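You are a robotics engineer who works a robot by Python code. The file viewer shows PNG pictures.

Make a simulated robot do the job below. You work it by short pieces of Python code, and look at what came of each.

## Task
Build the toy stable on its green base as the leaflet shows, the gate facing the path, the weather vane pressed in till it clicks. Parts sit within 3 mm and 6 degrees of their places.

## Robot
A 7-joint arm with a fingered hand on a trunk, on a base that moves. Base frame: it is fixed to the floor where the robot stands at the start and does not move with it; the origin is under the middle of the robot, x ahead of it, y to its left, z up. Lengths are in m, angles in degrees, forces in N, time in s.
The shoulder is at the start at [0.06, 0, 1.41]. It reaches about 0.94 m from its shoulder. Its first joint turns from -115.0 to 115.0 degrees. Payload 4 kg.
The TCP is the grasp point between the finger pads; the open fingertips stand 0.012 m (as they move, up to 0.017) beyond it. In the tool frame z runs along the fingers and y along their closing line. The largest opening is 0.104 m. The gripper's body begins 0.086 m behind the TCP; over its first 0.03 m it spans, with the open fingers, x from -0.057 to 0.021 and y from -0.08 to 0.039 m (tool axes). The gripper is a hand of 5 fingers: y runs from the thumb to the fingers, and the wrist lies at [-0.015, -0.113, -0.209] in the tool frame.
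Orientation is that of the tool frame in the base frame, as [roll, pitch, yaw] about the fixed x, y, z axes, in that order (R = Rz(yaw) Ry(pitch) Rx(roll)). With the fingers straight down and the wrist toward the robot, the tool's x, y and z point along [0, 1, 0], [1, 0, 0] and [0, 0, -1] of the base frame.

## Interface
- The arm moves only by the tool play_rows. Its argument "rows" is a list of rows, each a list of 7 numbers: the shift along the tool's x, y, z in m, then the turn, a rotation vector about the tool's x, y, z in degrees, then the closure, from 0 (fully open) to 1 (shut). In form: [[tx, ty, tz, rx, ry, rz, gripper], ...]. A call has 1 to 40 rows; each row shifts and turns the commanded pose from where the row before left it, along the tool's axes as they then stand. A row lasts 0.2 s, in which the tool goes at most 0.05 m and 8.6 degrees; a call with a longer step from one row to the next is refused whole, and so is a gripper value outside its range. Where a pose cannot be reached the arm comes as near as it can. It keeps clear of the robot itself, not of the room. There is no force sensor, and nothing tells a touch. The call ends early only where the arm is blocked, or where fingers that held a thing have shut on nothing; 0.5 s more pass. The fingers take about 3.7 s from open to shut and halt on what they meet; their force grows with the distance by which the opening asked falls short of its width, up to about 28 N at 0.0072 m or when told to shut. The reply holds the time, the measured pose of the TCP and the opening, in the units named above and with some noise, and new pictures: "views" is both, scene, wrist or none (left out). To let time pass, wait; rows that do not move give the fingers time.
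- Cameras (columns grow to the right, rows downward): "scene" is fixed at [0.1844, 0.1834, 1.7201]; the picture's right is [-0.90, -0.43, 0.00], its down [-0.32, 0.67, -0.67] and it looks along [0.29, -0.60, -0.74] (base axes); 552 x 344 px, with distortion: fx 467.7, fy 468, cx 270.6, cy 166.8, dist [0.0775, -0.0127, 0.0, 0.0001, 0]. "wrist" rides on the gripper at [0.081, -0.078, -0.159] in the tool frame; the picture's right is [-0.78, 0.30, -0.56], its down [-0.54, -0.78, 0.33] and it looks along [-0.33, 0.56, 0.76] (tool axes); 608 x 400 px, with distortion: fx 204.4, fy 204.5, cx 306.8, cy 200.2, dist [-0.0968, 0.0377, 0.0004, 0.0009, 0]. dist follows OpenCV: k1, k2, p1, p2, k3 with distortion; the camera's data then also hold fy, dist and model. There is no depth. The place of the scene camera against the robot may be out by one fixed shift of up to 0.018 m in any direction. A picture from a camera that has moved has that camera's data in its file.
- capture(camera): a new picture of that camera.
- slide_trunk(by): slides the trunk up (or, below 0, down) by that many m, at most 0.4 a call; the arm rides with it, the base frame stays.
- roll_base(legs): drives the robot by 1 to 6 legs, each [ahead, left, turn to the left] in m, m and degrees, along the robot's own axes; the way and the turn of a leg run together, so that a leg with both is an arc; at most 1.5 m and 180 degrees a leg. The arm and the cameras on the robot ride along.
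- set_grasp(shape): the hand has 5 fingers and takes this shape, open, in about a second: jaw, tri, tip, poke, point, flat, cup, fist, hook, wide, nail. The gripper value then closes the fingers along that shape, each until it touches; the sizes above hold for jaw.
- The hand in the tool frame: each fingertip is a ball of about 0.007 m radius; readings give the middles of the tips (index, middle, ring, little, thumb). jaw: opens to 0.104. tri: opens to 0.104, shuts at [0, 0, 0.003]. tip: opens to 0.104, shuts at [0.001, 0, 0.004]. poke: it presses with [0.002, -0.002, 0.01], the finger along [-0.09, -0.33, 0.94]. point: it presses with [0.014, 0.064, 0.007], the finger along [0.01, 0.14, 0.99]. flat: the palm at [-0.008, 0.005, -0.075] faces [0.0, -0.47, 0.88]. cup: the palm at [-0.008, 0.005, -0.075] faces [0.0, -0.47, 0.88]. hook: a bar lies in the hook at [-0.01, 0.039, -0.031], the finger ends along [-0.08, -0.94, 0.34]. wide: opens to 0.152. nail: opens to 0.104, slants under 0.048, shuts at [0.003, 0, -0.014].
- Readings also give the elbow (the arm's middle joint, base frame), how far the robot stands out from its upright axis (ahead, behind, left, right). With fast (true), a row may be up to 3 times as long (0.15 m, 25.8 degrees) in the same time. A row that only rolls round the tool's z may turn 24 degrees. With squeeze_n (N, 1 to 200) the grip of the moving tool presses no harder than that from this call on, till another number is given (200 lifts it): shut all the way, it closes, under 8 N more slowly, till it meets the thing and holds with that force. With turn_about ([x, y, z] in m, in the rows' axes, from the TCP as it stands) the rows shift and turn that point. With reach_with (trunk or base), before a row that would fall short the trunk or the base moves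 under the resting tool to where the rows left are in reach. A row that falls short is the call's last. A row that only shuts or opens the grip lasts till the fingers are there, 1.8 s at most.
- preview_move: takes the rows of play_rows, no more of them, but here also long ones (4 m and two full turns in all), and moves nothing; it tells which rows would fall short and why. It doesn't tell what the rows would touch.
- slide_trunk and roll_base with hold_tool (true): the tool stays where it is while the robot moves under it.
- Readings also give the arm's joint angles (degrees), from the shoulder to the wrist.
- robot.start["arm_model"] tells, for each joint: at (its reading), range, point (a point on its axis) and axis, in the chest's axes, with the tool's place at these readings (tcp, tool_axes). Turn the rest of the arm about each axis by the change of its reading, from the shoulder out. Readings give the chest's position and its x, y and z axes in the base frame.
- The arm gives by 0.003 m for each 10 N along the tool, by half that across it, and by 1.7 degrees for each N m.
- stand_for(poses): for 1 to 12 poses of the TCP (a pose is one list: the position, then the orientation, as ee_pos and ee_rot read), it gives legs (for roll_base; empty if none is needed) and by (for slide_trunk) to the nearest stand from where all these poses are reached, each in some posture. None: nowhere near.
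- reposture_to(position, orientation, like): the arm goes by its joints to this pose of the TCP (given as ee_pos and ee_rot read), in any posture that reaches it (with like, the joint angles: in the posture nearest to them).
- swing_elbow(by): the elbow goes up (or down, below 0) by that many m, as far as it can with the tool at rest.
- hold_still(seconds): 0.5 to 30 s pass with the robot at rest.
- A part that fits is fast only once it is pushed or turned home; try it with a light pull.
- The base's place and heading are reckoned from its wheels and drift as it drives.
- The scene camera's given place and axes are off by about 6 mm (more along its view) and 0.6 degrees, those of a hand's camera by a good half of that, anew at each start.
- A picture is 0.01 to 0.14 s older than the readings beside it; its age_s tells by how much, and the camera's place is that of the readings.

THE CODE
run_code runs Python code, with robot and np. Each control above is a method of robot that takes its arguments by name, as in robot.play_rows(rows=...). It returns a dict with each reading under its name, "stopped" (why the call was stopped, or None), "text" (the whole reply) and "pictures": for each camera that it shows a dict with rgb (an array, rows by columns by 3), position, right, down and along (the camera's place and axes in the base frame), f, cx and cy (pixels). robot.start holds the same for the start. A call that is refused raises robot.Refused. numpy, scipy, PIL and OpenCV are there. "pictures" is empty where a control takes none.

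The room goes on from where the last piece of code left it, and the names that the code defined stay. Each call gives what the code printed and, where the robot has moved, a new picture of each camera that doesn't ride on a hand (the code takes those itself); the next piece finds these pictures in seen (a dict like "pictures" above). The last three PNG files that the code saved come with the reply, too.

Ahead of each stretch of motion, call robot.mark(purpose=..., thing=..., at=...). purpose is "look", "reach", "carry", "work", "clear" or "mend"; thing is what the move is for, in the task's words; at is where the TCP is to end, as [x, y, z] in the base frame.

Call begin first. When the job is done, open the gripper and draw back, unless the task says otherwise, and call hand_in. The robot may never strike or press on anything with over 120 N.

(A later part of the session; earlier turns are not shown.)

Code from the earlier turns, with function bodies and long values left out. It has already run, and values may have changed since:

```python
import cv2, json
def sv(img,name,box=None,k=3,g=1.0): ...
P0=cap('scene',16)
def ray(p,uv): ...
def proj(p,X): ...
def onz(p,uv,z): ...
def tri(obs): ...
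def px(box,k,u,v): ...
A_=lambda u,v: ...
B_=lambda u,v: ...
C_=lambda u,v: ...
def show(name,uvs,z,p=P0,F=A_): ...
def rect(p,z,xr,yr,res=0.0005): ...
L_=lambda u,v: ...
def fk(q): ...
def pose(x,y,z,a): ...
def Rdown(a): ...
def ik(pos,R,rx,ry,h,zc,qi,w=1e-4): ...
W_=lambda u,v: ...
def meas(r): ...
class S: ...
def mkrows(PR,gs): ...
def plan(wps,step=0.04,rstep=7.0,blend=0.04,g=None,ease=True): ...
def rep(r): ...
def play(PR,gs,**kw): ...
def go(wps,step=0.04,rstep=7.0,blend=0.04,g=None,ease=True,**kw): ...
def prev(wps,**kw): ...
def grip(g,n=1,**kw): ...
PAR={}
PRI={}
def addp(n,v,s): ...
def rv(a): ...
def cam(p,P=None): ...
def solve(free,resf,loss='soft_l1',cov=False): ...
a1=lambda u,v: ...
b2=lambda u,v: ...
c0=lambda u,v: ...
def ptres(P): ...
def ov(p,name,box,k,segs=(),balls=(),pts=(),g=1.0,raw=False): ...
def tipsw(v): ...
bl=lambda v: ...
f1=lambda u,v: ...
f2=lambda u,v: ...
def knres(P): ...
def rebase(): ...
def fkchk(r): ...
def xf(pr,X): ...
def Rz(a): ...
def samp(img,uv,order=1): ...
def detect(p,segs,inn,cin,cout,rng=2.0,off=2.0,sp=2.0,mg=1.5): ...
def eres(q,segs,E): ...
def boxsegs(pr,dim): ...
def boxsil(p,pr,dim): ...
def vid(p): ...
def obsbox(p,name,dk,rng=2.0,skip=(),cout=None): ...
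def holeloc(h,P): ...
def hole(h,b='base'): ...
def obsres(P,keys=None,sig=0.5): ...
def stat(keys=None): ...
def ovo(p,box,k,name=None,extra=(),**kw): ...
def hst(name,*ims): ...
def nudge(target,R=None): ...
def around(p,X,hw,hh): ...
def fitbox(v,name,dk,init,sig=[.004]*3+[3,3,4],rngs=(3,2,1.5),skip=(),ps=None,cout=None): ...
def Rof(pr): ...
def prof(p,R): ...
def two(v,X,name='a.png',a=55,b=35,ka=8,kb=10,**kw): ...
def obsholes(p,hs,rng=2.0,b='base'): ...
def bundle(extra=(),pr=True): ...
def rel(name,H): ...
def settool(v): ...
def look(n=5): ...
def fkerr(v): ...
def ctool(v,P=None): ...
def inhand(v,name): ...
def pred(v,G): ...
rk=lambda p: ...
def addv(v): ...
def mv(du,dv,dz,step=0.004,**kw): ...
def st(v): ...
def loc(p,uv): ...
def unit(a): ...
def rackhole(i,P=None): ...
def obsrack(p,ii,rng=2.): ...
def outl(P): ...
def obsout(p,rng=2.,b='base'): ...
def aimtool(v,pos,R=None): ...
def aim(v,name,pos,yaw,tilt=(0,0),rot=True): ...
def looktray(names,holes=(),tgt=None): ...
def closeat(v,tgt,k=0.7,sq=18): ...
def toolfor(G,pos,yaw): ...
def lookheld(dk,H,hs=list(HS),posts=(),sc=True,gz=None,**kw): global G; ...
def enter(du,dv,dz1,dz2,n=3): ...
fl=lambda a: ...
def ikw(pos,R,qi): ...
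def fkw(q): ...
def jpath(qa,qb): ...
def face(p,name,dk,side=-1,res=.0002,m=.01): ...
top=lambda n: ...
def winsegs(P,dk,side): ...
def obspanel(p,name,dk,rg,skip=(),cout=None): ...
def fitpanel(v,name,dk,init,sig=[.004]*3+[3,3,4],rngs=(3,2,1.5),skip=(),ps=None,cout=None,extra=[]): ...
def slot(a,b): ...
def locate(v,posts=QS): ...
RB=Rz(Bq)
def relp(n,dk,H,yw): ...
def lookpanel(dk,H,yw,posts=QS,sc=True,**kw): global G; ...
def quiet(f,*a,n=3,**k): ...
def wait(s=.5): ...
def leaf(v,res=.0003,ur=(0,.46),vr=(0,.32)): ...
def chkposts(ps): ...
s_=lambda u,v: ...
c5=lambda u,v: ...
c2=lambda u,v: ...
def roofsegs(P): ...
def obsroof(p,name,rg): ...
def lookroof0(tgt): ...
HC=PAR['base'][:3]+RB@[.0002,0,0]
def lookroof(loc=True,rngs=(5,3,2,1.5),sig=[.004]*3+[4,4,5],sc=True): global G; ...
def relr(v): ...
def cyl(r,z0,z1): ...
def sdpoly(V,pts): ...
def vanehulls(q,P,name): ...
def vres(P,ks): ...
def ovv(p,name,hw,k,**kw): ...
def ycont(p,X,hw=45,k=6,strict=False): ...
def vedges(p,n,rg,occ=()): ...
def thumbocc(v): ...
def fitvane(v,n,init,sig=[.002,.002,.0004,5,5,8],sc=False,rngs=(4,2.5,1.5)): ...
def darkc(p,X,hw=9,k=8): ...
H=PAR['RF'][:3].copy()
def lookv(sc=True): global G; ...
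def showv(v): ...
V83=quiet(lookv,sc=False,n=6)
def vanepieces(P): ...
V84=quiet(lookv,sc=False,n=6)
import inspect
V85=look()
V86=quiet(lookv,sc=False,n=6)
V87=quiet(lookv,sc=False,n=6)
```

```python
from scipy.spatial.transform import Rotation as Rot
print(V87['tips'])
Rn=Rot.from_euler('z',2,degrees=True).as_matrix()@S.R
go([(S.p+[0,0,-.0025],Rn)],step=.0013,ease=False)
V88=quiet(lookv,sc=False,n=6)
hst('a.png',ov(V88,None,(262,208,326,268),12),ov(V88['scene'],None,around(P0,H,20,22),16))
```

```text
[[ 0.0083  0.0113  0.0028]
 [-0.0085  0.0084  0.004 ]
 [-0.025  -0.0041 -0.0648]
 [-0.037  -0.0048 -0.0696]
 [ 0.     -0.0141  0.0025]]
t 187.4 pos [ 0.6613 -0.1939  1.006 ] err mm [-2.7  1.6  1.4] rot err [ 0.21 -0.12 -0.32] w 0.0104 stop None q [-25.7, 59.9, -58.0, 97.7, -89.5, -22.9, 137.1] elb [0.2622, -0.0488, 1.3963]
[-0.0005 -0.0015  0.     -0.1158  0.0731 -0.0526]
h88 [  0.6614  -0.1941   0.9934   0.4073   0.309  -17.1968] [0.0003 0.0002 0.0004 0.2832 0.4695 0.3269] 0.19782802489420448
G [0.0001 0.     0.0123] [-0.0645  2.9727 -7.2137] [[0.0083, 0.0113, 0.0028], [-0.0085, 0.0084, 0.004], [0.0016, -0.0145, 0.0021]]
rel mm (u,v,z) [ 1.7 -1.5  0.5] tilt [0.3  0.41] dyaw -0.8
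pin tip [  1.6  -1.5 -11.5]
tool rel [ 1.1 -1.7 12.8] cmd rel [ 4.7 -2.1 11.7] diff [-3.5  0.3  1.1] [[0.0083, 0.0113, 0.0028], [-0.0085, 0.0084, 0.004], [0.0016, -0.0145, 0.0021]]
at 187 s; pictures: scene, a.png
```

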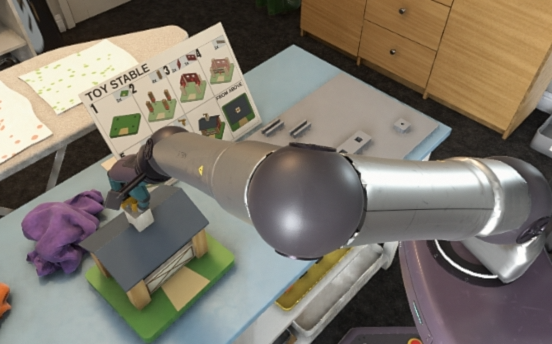

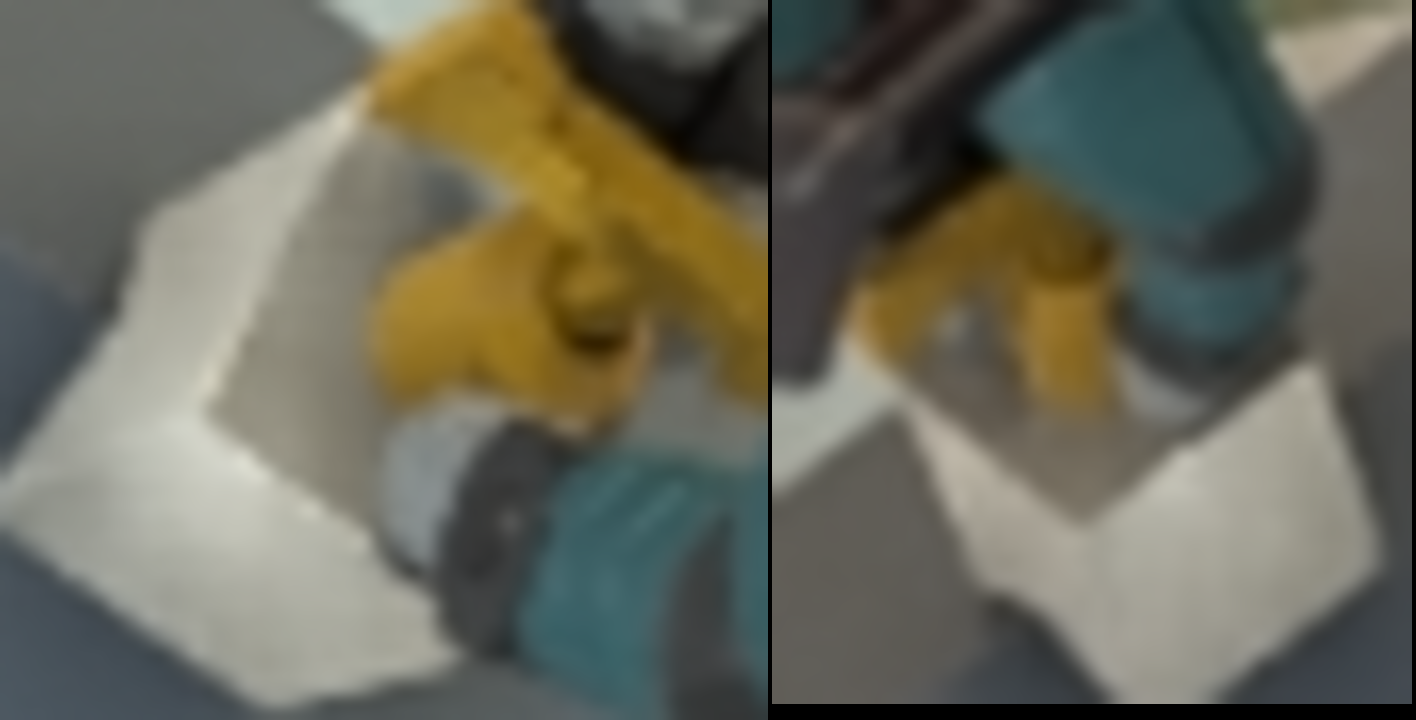

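```python
mv(0,0,-2.5,step=.0013)
V89=quiet(lookv,sc=False,n=6)
hst('a.png',ov(V89,None,(262,208,326,268),12),ov(V89['scene'],None,around(P0,H,20,22),16))
```

```text
t 187.9 pos [ 0.6612 -0.194   1.0059] err mm [-2.8  1.5  3.8] rot err [ 0.39 -0.25 -0.42] w 0.0103 stop None q [-25.6, 59.9, -57.9, 97.7, -89.2, -22.8, 136.9] elb [0.2622, -0.0488, 1.3963]
[-0.0004 -0.0015  0.     -0.1231  0.0678 -0.084 ]
h89 [  0.6615  -0.1943   0.9934  -0.0533  -0.1501 -17.6399] [0.0002 0.0002 0.0004 0.2693 0.3987 0.3271] 0.24905757167000964
G [0.0002 0.0002 0.0123] [-0.4842  2.506  -7.5364] [[0.0083, 0.0113, 0.0028], [-0.008, 0.0097, 0.0036], [0.0016, -0.0145, 0.0021]]
rel mm (u,v,z) [ 1.9 -1.6  0.5] tilt [-0.01 -0.16] dyaw -1.24
pin tip [  1.9  -1.6 -11.5]
tool rel [ 1.1 -2.  12.7] cmd rel [ 4.7 -2.1  9.2] diff [-3.6  0.1  3.5] [[0.0083, 0.0113, 0.0028], [-0.008, 0.0097, 0.0036], [0.0016, -0.0145, 0.0021]]
at 188 s; pictures: scene, a.png
```

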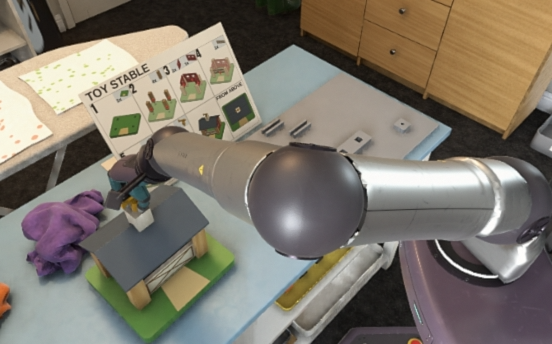

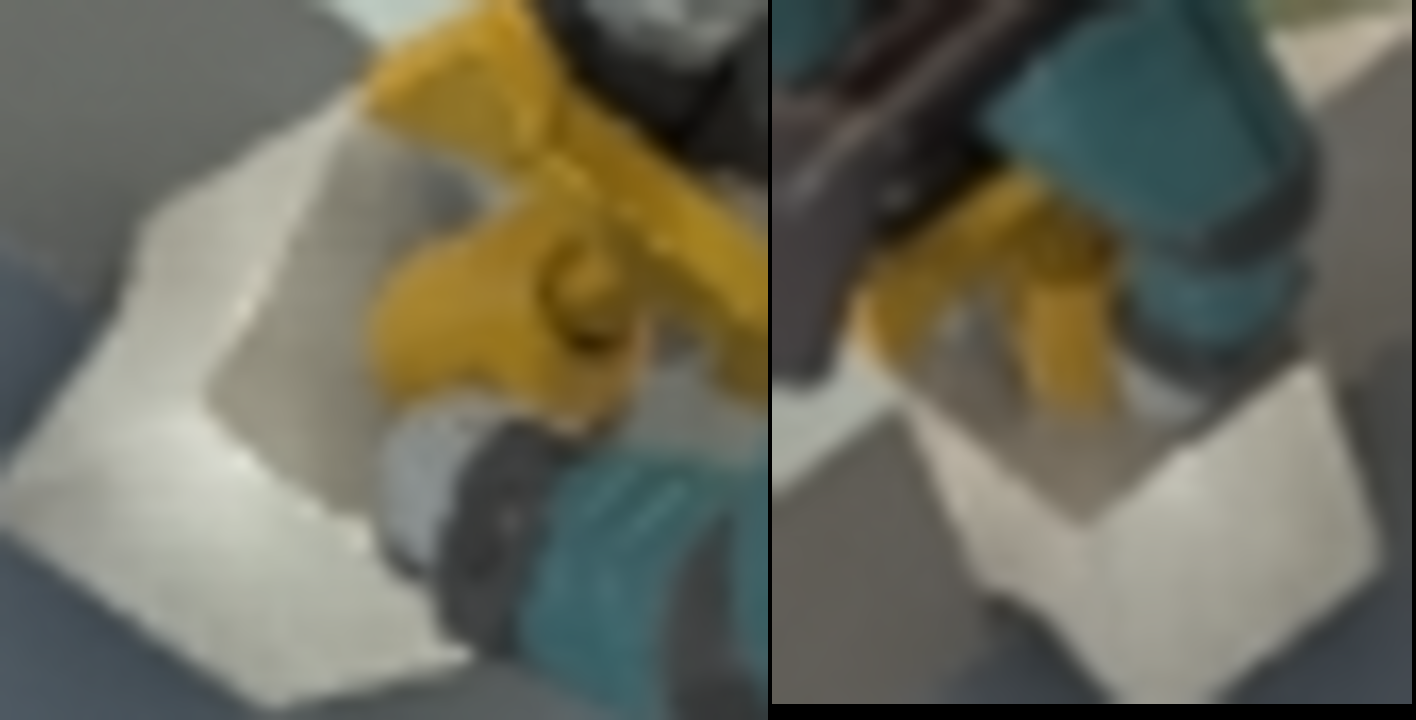

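```python
def avg(camn,n=6): return np.mean([robot.capture(camera=camn)['pictures'][camn]['rgb'].astype(np.float32) for _ in range(n)],0)
A_s,A_w=avg('scene'),avg('wrist')
robot.mark(purpose='work',thing='weather vane',at=(S.p+[0,0,.0065]).tolist())
mv(0,0,6.5,step=.0017)
V90=quiet(lookv,sc=False,n=6)
B_s,B_w=avg('scene'),avg('wrist')
def shift(A,B,box):
    a=cv2.cvtColor(A,cv2.COLOR_RGB2GRAY);b=cv2.cvtColor(B,cv2.COLOR_RGB2GRAY)
    W=np.array([[1,0,box[0]],[0,1,box[1]]],np.float32)
    cc,W=cv2.findTransformECC(a[box[1]:box[3],box[0]:box[2]].copy(),b,W,cv2.MOTION_TRANSLATION,(3,100,1e-6),None,1)
    return np.round(W[:,2]-box[:2],2),round(cc,3)
print('scene roof corner',shift(A_s,B_s,(112,272,140,296)),'roof R',shift(A_s,B_s,(175,183,212,226)),'base',shift(A_s,B_s,(125,318,170,342)))
print('wrist roof',shift(A_w,B_w,(280,325,325,350)),'cupola',shift(A_w,B_w,(252,232,285,270)),'base',shift(A_w,B_w,(160,300,265,375)))
hst('a.png',ov(V90,None,(262,208,326,268),12),ov(V90['scene'],None,around(P0,H,20,22),16))
```

```text
t 188.8 pos [ 0.6612 -0.1938  1.0062] err mm [-2.8  1.7 -2.4] rot err [ 0.11 -0.1  -0.32] w 0.0102 stop None q [-25.8, 59.8, -58.1, 97.7, -90.0, -23.0, 137.6] elb [0.2617, -0.0468, 1.3964]
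[-0.0005 -0.0016  0.     -0.1049  0.0664 -0.0379]
h90 [  0.6613  -0.1938   0.9938  -0.1923  -0.5007 -16.7417] [0.0003 0.0002 0.0004 0.283  0.4254 0.3175] 0.22002132180739428
G [0.0004 0.0001 0.0121] [-0.3489  1.9453 -6.7671] [[0.0083, 0.0113, 0.0028], [-0.008, 0.0097, 0.0036], [0.0016, -0.0145, 0.0021]]
rel mm (u,v,z) [ 1.6 -1.2  0.9] tilt [-0.04 -0.53] dyaw -0.34
pin tip [  1.7  -1.2 -11.1]
tool rel [ 1.  -1.7 13. ] cmd rel [ 4.7 -2.1 15.7] diff [-3.7  0.4 -2.8] [[0.0083, 0.0113, 0.0028], [-0.008, 0.0097, 0.0036], [0.0016, -0.0145, 0.0021]]
scene roof corner (array([-0.01,  0.03]), 0.995) roof R (array([0.  , 0.09]), 0.999) base (array([ 0.06, -0.02]), 0.997)
wrist roof (array([-0.32, -0.41]), 0.999) cupola (array([-0.2 ,  0.17]), 0.986) base (array([-0.14, -0.74]), 0.997)
at 189 s; pictures: scene, a.png
```

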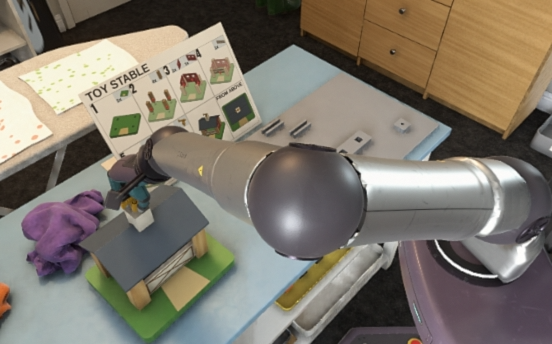

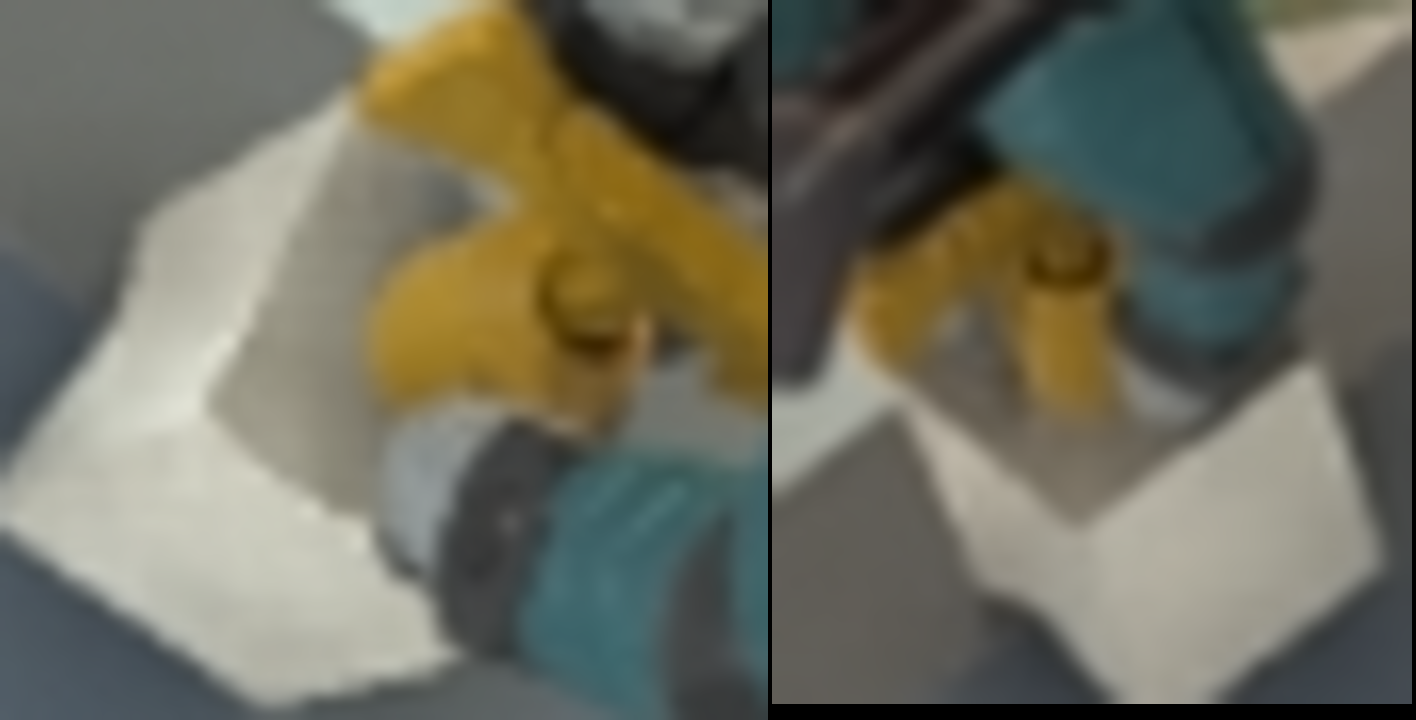

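```python
mv(0,0,1.5,step=.0008)
V91=quiet(lookv,sc=False,n=6)
B_s,B_w=avg('scene'),avg('wrist')
def shifts(B_s,B_w):
    print('scene roof corner',shift(A_s,B_s,(112,272,140,296)),'roof R',shift(A_s,B_s,(175,183,212,226)),'base',shift(A_s,B_s,(125,318,170,342)))
    print('wrist roof',shift(A_w,B_w,(280,325,325,350)),'cupola',shift(A_w,B_w,(252,232,285,270)),'base',shift(A_w,B_w,(160,300,265,375)))
shifts(B_s,B_w)
hst('a.png',ov(V91,None,(262,208,326,268),12),ov(V91['scene'],None,around(P0,H,20,22),16))
```

```text
t 189.5 pos [ 0.6606 -0.1933  1.0072] err mm [-3.4  2.2 -2.9] rot err [ 0.14  0.09 -0.32] w 0.0098 stop None q [-26.0, 59.7, -58.3, 97.8, -90.3, -23.1, 137.8] elb [0.2613, -0.0465, 1.3962]
[-0.0007 -0.0018  0.0003 -0.2145  0.1437 -0.0455]
h91 [  0.6606  -0.1936   0.9944   0.5077  -0.0974 -16.4314] [0.0003 0.0003 0.0004 0.3179 0.5069 0.3257] 0.26077455783458425
G [ 0.0009 -0.0006  0.0122] [ 0.3352  2.4338 -6.6259] [[0.0079, 0.0124, 0.0037], [-0.008, 0.0097, 0.0036], [0.0016, -0.0145, 0.0021]]
rel mm (u,v,z) [ 0.8 -1.2  1.5] tilt [0.51 0.05] dyaw -0.03
pin tip [  0.8  -1.1 -10.5]
tool rel [ 1.  -2.1 13.7] cmd rel [ 4.7 -2.1 17.2] diff [-3.7  0.  -3.6] [[0.0079, 0.0124, 0.0037], [-0.008, 0.0097, 0.0036], [0.0016, -0.0145, 0.0021]]
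scene roof corner (array([-0.18,  0.36]), 0.988) roof R (array([-0.31,  0.46]), 0.998) base (array([ 0.02, -0.05]), 0.996)
wrist roof (array([-1.2 , -0.64]), 0.998) cupola (array([-0.48, -0.13]), 0.993) base (array([ 0.61, -1.32]), 0.991)
at 189 s; pictures: scene, a.png
```

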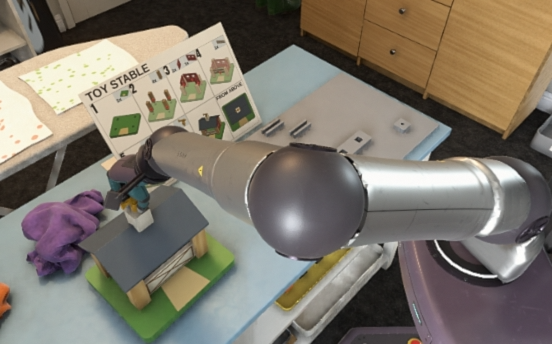

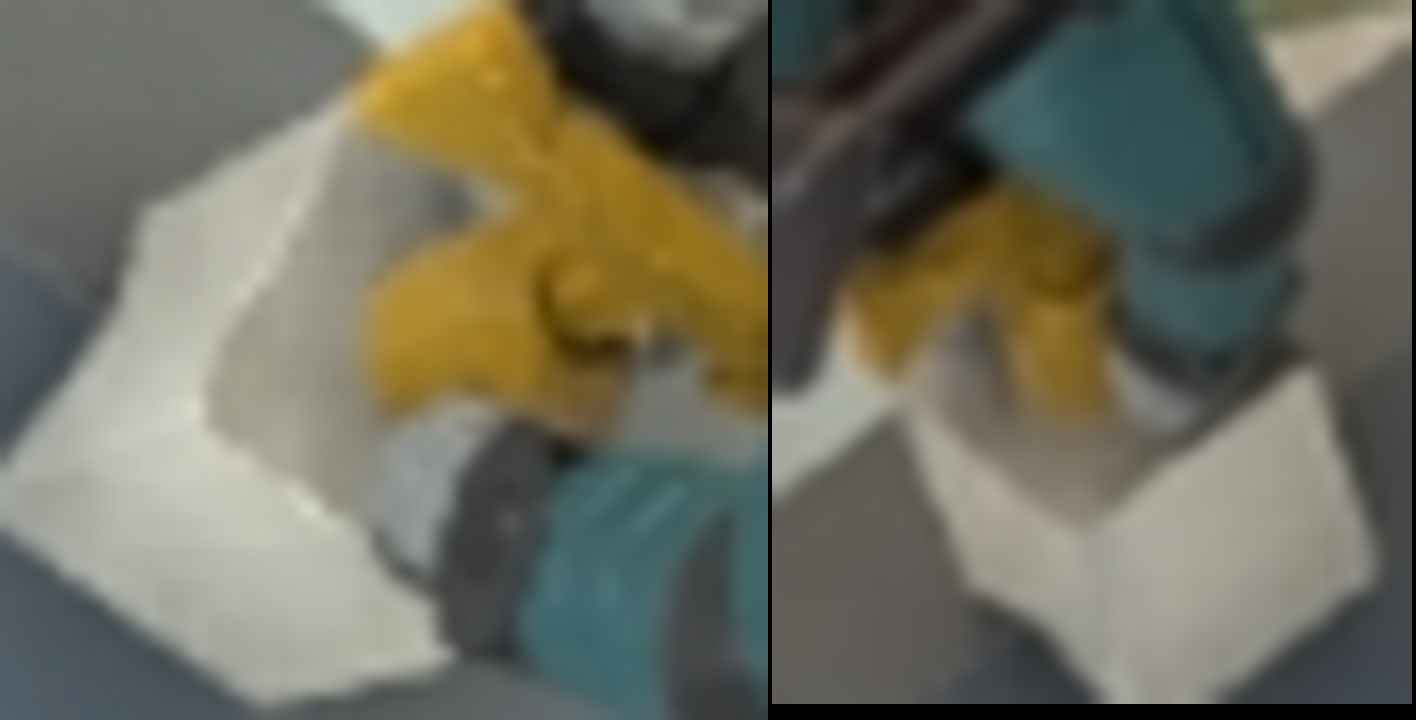

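```python
for nm,p in (('scene',P0),('wrist',V91)):
    q=cam(p)
    for X in (H,):
        print(nm,[np.round(proj(q,X+RB@np.eye(3)[i]*1e-3)[0]-proj(q,X)[0],2) for i in range(3)])
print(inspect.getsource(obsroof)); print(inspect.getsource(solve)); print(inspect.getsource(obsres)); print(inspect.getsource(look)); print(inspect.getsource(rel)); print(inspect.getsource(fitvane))
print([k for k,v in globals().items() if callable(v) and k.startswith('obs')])
hst('a.png',*[ov(dict(P0,rgb=x),None,(70,170,240,340),4) for x in (A_s,B_s)],ov(dict(P0,rgb=128+3*(B_s-A_s)),None,(70,170,240,340),4))
```

```text
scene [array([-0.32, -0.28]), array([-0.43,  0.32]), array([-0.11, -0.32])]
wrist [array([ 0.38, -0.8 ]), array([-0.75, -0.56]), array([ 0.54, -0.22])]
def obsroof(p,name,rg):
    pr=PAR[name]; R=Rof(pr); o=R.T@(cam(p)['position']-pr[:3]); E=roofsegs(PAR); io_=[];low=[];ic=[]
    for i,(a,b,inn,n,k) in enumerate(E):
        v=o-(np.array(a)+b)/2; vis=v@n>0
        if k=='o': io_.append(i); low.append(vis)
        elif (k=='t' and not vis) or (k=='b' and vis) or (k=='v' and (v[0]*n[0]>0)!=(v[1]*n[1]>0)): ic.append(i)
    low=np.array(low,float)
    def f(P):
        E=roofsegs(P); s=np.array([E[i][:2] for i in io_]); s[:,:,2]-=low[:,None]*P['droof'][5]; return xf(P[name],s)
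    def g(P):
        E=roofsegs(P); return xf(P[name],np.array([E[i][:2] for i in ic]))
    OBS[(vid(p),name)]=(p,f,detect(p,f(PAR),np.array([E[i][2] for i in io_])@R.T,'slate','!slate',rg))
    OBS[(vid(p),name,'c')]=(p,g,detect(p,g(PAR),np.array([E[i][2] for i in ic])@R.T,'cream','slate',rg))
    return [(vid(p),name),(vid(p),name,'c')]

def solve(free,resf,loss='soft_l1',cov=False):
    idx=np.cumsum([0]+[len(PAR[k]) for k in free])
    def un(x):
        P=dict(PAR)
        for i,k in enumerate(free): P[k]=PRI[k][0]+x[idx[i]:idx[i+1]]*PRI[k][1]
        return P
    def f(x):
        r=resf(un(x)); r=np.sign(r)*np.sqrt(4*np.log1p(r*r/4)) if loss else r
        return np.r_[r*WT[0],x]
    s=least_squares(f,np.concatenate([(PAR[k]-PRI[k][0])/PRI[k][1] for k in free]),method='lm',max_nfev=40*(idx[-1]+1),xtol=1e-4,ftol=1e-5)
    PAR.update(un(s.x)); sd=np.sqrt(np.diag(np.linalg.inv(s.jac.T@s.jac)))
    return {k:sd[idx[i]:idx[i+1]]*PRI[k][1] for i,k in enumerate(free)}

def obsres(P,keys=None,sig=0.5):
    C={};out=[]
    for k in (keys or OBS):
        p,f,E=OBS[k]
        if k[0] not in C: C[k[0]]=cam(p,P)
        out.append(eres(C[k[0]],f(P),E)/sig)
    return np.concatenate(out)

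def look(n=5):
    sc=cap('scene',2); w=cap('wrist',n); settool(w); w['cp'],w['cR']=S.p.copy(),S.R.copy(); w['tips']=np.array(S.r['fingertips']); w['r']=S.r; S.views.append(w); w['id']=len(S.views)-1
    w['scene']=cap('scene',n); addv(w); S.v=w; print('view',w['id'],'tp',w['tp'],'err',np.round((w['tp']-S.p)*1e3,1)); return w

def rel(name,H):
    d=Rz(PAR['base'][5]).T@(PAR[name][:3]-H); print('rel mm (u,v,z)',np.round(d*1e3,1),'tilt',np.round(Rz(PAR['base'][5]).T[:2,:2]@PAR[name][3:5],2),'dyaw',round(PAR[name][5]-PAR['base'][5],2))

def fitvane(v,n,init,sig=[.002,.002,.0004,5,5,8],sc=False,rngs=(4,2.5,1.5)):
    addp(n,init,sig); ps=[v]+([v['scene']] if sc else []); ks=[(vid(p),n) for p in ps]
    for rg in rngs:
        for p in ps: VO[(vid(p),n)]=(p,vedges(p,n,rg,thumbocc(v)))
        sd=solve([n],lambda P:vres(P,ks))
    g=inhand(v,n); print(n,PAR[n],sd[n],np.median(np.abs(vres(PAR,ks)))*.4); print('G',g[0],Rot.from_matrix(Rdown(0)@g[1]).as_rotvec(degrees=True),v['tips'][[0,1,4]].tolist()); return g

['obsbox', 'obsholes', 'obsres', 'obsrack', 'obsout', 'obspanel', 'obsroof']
at 189 s; pictures: none, as the robot has not moved
```

```python
hst('a.png',*[ov(dict(P0,rgb=x),None,(70,170,240,340),3) for x in (A_s,B_s)],ov(dict(P0,rgb=128+3*(B_s-A_s)),None,(70,170,240,340),3))
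hst('b.png',ov(dict(V91,rgb=128+2*(B_w-A_w)),None,(90,160,360,380),4))
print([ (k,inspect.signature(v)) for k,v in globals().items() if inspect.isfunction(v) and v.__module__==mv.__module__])
print(PAR['RF'],PRI['RF'])
```

```text
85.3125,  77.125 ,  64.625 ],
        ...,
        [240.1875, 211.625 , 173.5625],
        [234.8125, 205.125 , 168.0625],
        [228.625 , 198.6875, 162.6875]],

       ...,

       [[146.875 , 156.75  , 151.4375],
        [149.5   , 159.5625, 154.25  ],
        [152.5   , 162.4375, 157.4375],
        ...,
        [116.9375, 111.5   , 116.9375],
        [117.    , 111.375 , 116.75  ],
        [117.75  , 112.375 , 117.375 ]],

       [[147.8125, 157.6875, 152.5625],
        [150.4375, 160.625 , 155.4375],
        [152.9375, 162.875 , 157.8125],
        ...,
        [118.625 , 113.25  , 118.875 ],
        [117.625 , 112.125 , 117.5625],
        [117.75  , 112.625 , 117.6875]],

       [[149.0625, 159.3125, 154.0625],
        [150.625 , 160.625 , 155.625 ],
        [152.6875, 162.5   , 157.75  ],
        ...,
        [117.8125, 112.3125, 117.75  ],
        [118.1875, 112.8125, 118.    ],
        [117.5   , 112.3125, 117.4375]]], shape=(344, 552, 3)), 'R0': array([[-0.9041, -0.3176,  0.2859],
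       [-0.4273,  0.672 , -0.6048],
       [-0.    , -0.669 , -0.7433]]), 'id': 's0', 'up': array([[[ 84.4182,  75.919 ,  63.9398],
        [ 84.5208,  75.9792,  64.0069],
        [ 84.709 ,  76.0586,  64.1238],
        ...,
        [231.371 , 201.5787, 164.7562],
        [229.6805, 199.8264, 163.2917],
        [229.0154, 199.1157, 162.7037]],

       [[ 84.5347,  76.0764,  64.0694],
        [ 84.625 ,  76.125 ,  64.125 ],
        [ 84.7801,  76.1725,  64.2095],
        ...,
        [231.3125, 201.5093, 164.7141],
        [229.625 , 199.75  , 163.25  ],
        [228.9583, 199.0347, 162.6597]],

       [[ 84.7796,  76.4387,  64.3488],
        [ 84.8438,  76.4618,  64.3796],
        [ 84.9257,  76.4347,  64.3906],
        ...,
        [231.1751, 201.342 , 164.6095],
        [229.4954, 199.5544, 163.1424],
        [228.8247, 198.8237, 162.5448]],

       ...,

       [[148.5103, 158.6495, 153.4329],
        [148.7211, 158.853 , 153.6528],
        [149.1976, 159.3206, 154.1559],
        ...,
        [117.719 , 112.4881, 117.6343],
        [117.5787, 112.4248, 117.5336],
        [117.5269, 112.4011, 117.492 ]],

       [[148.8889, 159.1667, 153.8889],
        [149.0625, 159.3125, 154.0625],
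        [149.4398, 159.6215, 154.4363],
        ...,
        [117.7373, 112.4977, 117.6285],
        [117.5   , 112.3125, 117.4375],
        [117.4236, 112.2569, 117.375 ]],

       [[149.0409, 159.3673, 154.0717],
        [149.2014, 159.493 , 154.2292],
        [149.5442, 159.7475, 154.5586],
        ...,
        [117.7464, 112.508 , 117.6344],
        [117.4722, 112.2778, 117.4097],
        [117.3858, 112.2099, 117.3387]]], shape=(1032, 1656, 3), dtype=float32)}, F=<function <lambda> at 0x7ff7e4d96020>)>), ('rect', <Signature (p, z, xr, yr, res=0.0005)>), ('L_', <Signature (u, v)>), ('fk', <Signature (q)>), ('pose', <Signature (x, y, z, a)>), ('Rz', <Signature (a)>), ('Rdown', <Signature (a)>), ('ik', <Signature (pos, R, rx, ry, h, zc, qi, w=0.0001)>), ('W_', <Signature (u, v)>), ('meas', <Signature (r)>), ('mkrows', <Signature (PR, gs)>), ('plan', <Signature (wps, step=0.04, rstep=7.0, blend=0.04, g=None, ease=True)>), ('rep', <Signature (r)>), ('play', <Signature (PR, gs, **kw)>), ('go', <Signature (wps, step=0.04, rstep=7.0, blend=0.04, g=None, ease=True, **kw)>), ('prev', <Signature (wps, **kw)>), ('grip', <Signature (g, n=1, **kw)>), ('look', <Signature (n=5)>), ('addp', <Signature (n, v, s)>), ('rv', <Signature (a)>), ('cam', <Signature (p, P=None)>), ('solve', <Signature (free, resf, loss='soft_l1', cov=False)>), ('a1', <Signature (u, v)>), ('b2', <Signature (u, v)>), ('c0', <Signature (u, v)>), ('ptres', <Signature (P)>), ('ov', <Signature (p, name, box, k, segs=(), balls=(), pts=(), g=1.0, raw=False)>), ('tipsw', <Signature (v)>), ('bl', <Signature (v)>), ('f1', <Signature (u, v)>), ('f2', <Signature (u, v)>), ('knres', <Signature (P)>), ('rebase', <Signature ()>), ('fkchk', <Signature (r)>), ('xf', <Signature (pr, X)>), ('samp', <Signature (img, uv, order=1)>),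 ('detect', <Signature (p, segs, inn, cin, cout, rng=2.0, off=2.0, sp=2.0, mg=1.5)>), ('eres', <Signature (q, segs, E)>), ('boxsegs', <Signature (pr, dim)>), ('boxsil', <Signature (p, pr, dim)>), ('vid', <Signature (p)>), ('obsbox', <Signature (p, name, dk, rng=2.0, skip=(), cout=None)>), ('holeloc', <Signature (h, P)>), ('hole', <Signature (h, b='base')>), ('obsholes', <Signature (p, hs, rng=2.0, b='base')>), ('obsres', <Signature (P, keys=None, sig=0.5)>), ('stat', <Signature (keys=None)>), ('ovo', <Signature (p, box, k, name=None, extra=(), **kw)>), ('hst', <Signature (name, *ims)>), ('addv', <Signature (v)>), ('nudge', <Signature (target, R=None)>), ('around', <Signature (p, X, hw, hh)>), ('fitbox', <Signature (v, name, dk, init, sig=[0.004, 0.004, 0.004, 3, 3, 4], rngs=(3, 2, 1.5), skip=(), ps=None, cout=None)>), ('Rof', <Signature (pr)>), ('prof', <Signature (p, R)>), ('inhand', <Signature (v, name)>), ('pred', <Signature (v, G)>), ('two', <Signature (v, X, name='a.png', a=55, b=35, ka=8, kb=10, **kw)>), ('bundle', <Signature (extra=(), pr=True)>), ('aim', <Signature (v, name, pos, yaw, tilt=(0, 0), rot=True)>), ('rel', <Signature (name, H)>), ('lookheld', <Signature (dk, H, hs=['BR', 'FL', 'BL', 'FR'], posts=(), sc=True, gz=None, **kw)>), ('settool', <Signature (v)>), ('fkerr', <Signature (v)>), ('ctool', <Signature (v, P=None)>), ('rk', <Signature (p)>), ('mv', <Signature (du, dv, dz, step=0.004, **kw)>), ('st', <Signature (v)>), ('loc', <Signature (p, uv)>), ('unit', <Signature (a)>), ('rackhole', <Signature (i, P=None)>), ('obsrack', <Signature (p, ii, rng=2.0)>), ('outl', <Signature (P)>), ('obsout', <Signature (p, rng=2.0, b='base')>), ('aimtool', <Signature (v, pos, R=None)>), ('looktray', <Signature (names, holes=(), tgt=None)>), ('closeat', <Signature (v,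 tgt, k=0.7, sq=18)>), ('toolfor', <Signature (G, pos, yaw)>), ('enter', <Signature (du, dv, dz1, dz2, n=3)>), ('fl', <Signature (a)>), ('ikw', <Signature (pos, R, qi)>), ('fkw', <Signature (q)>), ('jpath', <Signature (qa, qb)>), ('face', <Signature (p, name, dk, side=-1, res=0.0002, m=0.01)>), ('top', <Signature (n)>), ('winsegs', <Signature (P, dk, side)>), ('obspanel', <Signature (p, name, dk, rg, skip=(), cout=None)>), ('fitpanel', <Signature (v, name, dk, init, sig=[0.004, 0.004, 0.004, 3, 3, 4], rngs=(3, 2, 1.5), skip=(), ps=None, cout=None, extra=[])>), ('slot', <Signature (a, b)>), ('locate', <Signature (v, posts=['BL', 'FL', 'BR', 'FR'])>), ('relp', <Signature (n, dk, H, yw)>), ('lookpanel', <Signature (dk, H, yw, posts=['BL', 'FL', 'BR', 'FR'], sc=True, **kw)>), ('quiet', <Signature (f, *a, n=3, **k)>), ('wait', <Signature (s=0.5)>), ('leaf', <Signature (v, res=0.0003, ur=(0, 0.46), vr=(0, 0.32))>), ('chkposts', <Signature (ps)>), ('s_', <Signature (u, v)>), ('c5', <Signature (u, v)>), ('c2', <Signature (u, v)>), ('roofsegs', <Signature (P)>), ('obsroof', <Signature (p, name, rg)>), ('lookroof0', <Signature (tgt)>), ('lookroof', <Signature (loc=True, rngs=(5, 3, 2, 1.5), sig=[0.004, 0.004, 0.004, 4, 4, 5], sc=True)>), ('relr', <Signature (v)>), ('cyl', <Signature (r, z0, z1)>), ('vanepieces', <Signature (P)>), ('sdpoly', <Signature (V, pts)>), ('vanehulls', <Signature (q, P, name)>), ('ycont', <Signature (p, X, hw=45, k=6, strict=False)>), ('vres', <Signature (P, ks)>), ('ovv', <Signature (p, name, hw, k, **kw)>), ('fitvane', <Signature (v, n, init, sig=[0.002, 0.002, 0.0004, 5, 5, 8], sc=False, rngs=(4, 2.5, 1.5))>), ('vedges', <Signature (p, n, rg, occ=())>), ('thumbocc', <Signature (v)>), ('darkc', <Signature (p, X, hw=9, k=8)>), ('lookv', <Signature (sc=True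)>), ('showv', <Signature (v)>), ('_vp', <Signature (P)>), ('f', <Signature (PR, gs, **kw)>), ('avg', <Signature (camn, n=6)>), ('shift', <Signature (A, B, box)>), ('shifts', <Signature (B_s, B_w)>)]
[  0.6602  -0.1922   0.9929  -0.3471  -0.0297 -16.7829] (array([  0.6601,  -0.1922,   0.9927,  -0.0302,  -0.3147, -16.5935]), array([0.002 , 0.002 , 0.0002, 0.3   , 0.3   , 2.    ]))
at 189 s; pictures: a.png, b.png
```

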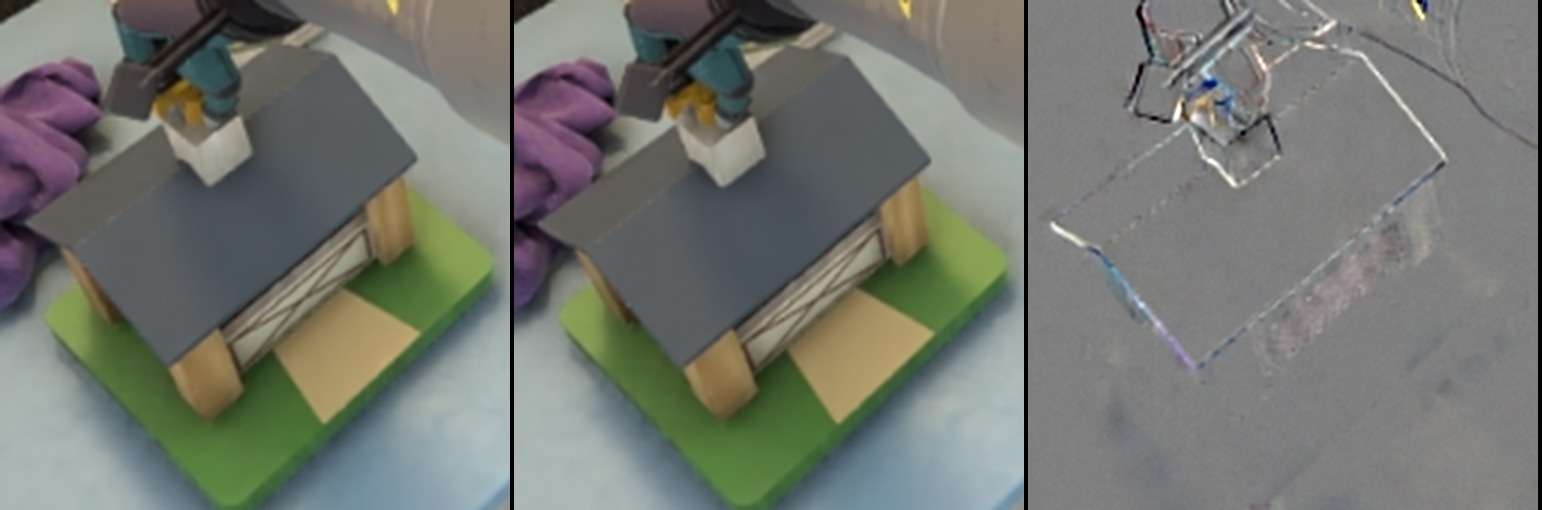

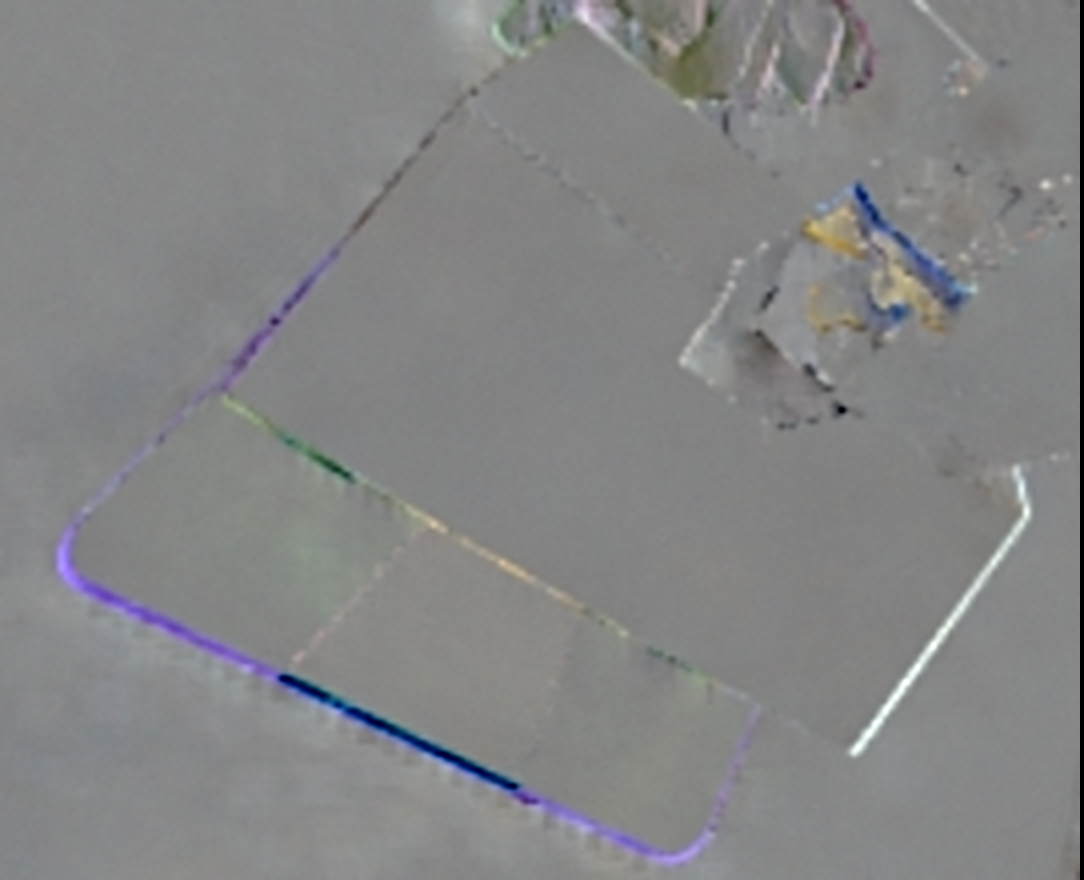

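```python
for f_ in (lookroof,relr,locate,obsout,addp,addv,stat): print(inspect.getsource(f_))
print(PAR['droof'],PAR['base'],HC)
for n in ['BL','FL','BR','FR']: rel(n,HC)
```

```text
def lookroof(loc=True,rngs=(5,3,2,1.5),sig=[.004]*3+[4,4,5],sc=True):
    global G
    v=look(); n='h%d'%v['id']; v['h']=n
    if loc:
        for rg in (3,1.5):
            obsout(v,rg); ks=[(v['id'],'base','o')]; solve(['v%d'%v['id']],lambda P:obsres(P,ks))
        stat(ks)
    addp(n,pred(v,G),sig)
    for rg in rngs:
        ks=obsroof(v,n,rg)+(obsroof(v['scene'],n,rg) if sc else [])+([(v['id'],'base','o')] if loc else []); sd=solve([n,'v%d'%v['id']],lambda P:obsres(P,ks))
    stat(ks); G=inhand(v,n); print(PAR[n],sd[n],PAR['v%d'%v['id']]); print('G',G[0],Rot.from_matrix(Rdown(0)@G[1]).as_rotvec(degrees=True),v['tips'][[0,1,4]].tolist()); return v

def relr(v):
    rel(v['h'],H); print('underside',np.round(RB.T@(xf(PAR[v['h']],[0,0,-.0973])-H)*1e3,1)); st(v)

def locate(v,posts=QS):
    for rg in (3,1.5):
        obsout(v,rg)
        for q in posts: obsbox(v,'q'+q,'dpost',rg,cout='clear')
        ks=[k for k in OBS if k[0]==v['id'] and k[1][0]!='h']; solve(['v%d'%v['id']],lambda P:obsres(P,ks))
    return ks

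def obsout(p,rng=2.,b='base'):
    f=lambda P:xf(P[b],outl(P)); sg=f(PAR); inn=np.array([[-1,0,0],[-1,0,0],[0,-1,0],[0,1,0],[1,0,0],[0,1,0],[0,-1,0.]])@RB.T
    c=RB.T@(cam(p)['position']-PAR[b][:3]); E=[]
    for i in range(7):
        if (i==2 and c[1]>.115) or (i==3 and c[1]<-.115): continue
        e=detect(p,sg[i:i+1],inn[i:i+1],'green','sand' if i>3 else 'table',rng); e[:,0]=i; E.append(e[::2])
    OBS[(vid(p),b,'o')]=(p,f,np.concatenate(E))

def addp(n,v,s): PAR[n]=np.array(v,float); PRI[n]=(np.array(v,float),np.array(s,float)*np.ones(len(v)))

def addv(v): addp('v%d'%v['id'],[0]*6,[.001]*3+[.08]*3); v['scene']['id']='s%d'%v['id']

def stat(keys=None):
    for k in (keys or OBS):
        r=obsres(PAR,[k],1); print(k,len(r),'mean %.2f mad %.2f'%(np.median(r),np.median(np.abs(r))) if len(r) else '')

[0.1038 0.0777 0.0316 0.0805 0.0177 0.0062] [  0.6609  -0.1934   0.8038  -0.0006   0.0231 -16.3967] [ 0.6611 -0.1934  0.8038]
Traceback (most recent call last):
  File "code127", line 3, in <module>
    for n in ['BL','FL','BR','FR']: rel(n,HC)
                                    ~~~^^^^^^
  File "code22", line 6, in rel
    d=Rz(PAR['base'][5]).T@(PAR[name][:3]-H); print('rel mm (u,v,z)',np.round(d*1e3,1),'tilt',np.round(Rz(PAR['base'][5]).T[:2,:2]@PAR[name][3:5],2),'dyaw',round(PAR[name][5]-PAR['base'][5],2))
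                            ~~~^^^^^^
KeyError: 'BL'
at 189 s; pictures: none, as the robot has not moved
```

```python
def roofon(v,sc=True):
    n='r%d'%v['id']; k='v%d'%v['id']
    addp(n,PAR['RF'],[.003,.003,.003,1.5,1.5,2])
    for rg in (3,2,1.5):
        obsout(v,rg); ks=obsroof(v,n,rg)+(obsroof(v['scene'],n,rg) if sc else [])+[(v['id'],'base','o')]
        sd=solve([n,k],lambda P:obsres(P,ks))
    print(v['id'],end=' '); rel(n,HC); print('     sd',np.round(sd[n][:3]*1e3,2),'underside',np.round(RB.T@(xf(PAR[n],[0,0,-.0973])-HC)*1e3,1),'tool rel base',np.round(RB.T@(ctool(v)[0]-HC)*1e3,1),'tool rel roof',np.round(RB.T@(ctool(v)[0]-PAR[n][:3])*1e3,1))
for v in (V83,V84,V86,V87,V88,V89,V90,V91): roofon(v)
for n in ['BL','FL','BR','FR']: rel('q'+n,HC)
```

```text
83 rel mm (u,v,z) [ -1.8   1.2 189.9] tilt [-0.15 -0.33] dyaw -0.26
     sd [0.35 0.26 0.49] underside [-1.2  0.9 92.6] tool rel base [ -0.9   0.8 218.3] tool rel roof [ 0.9 -0.4 28.5]
84 rel mm (u,v,z) [ -2.3   1.4 190.5] tilt [-0.2 -0.4] dyaw -0.22
     sd [0.36 0.27 0.52] underside [-1.6  1.1 93.2] tool rel base [ -0.8   0.4 214.7] tool rel roof [ 1.5 -1.  24.2]
86 rel mm (u,v,z) [ -1.7   1.2 189.5] tilt [-0.22 -0.29] dyaw -0.3
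     sd [0.35 0.26 0.5 ] underside [-1.2  0.9 92.2] tool rel base [ -0.3  -0.  208.1] tool rel roof [ 1.4 -1.3 18.6]
87 rel mm (u,v,z) [ -2.1   1.3 190.3] tilt [-0.12 -0.25] dyaw -0.18
     sd [0.35 0.26 0.49] underside [-1.6  1.1 93. ] tool rel base [ -0.7  -0.1 206. ] tool rel roof [ 1.4 -1.4 15.7]
88 rel mm (u,v,z) [ -1.9   1.2 190.1] tilt [-0.12 -0.27] dyaw -0.19
     sd [0.35 0.26 0.5 ] underside [-1.5  1.  92.8] tool rel base [ -0.6  -0.4 202.7] tool rel roof [ 1.3 -1.6 12.5]
89 rel mm (u,v,z) [ -2.1   1.3 190.3] tilt [-0.07 -0.21] dyaw -0.16
     sd [0.35 0.26 0.5 ] underside [-1.8  1.1 93. ] tool rel base [ -0.9  -0.5 202.7] tool rel roof [ 1.2 -1.8 12.4]
90 rel mm (u,v,z) [ -2.    1.3 190.2] tilt [-0.16 -0.22] dyaw -0.26
     sd [0.35 0.26 0.5 ] underside [-1.6  1.  92.9] tool rel base [ -0.9  -0.3 203. ] tool rel roof [ 1.1 -1.6 12.8]
91 rel mm (u,v,z) [ -2.8   2.3 190.6] tilt [ 0.29 -0.18] dyaw -0.21
     sd [0.35 0.27 0.52] underside [-2.5  2.8 93.3] tool rel base [ -1.8   0.6 203.9] tool rel roof [ 1.1 -1.7 13.3]
rel mm (u,v,z) [55.2 80.   0.6] tilt [ 0.14 -0.05] dyaw 0.39
rel mm (u,v,z) [-55.   80.4   0.4] tilt [0.12 0.03] dyaw 0.23
rel mm (u,v,z) [ 54.8 -80.3   0.5] tilt [-0.04 -0.02] dyaw 0.35
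rel mm (u,v,z) [-55.4 -80.4   0.3] tilt [ 0.01 -0.08] dyaw 1.29
at 189 s; pictures: none, as the robot has not moved
```

```python
robot.mark(purpose='mend',thing='roof',at=(S.p+RB@np.array([2.1,-2.2,-3.5])*1e-3).tolist())
mv(2.1,-2.2,0.8,step=.0011)
V92=look(); roofon(V92); st(V92)
B_s,B_w=avg('scene'),avg('wrist'); shifts(B_s,B_w)
hst('a.png',ov(V92,None,(262,208,326,268),12),ov(V92['scene'],None,around(P0,H,20,22),16))
hst('b.png',*[ov(dict(P0,rgb=x),None,(70,170,240,340),3) for x in (A_s,B_s)],ov(dict(P0,rgb=128+3*(B_s-A_s)),None,(70,170,240,340),3))
```

```text
t 190.2 pos [ 0.6634 -0.1954  1.0075] err mm [-2.   2.8 -3.4] rot err [ 0.14  0.09 -0.32] w 0.0103 stop None q [-25.6, 59.6, -58.4, 97.6, -90.4, -23.3, 137.7] elb [0.2638, -0.0486, 1.3957]
view 92 tp [ 0.6632 -0.1958  1.0087] err [-2.3  2.4 -2.2]
92 rel mm (u,v,z) [  0.5  -0.2 191.9] tilt [0.01 0.85] dyaw 1.0
     sd [0.34 0.25 0.49] underside [-1.  -0.2 94.6] tool rel base [  1.4  -1.7 205. ] tool rel roof [ 1.  -1.6 13.1]
tool rel [ 2.7 -2.7 15.9] cmd rel [ 6.8 -4.3 18. ] diff [-4.1  1.6 -2.2] [[0.009, 0.011, 0.0031], [-0.0097, 0.0093, 0.0043], [-0.0002, -0.014, 0.0036]]
scene roof corner (array([ 0.44, -0.66]), 0.952) roof R (array([-0.14, -1.73]), 0.993) base (array([ 0.06, -0.09]), 0.996)
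wrist roof (array([ 0.77, -0.6 ]), 0.997) cupola (array([-0.34,  0.52]), 0.991) base (array([-1.81, -0.17]), 0.996)
at 190 s; pictures: scene, a.png, b.png
```

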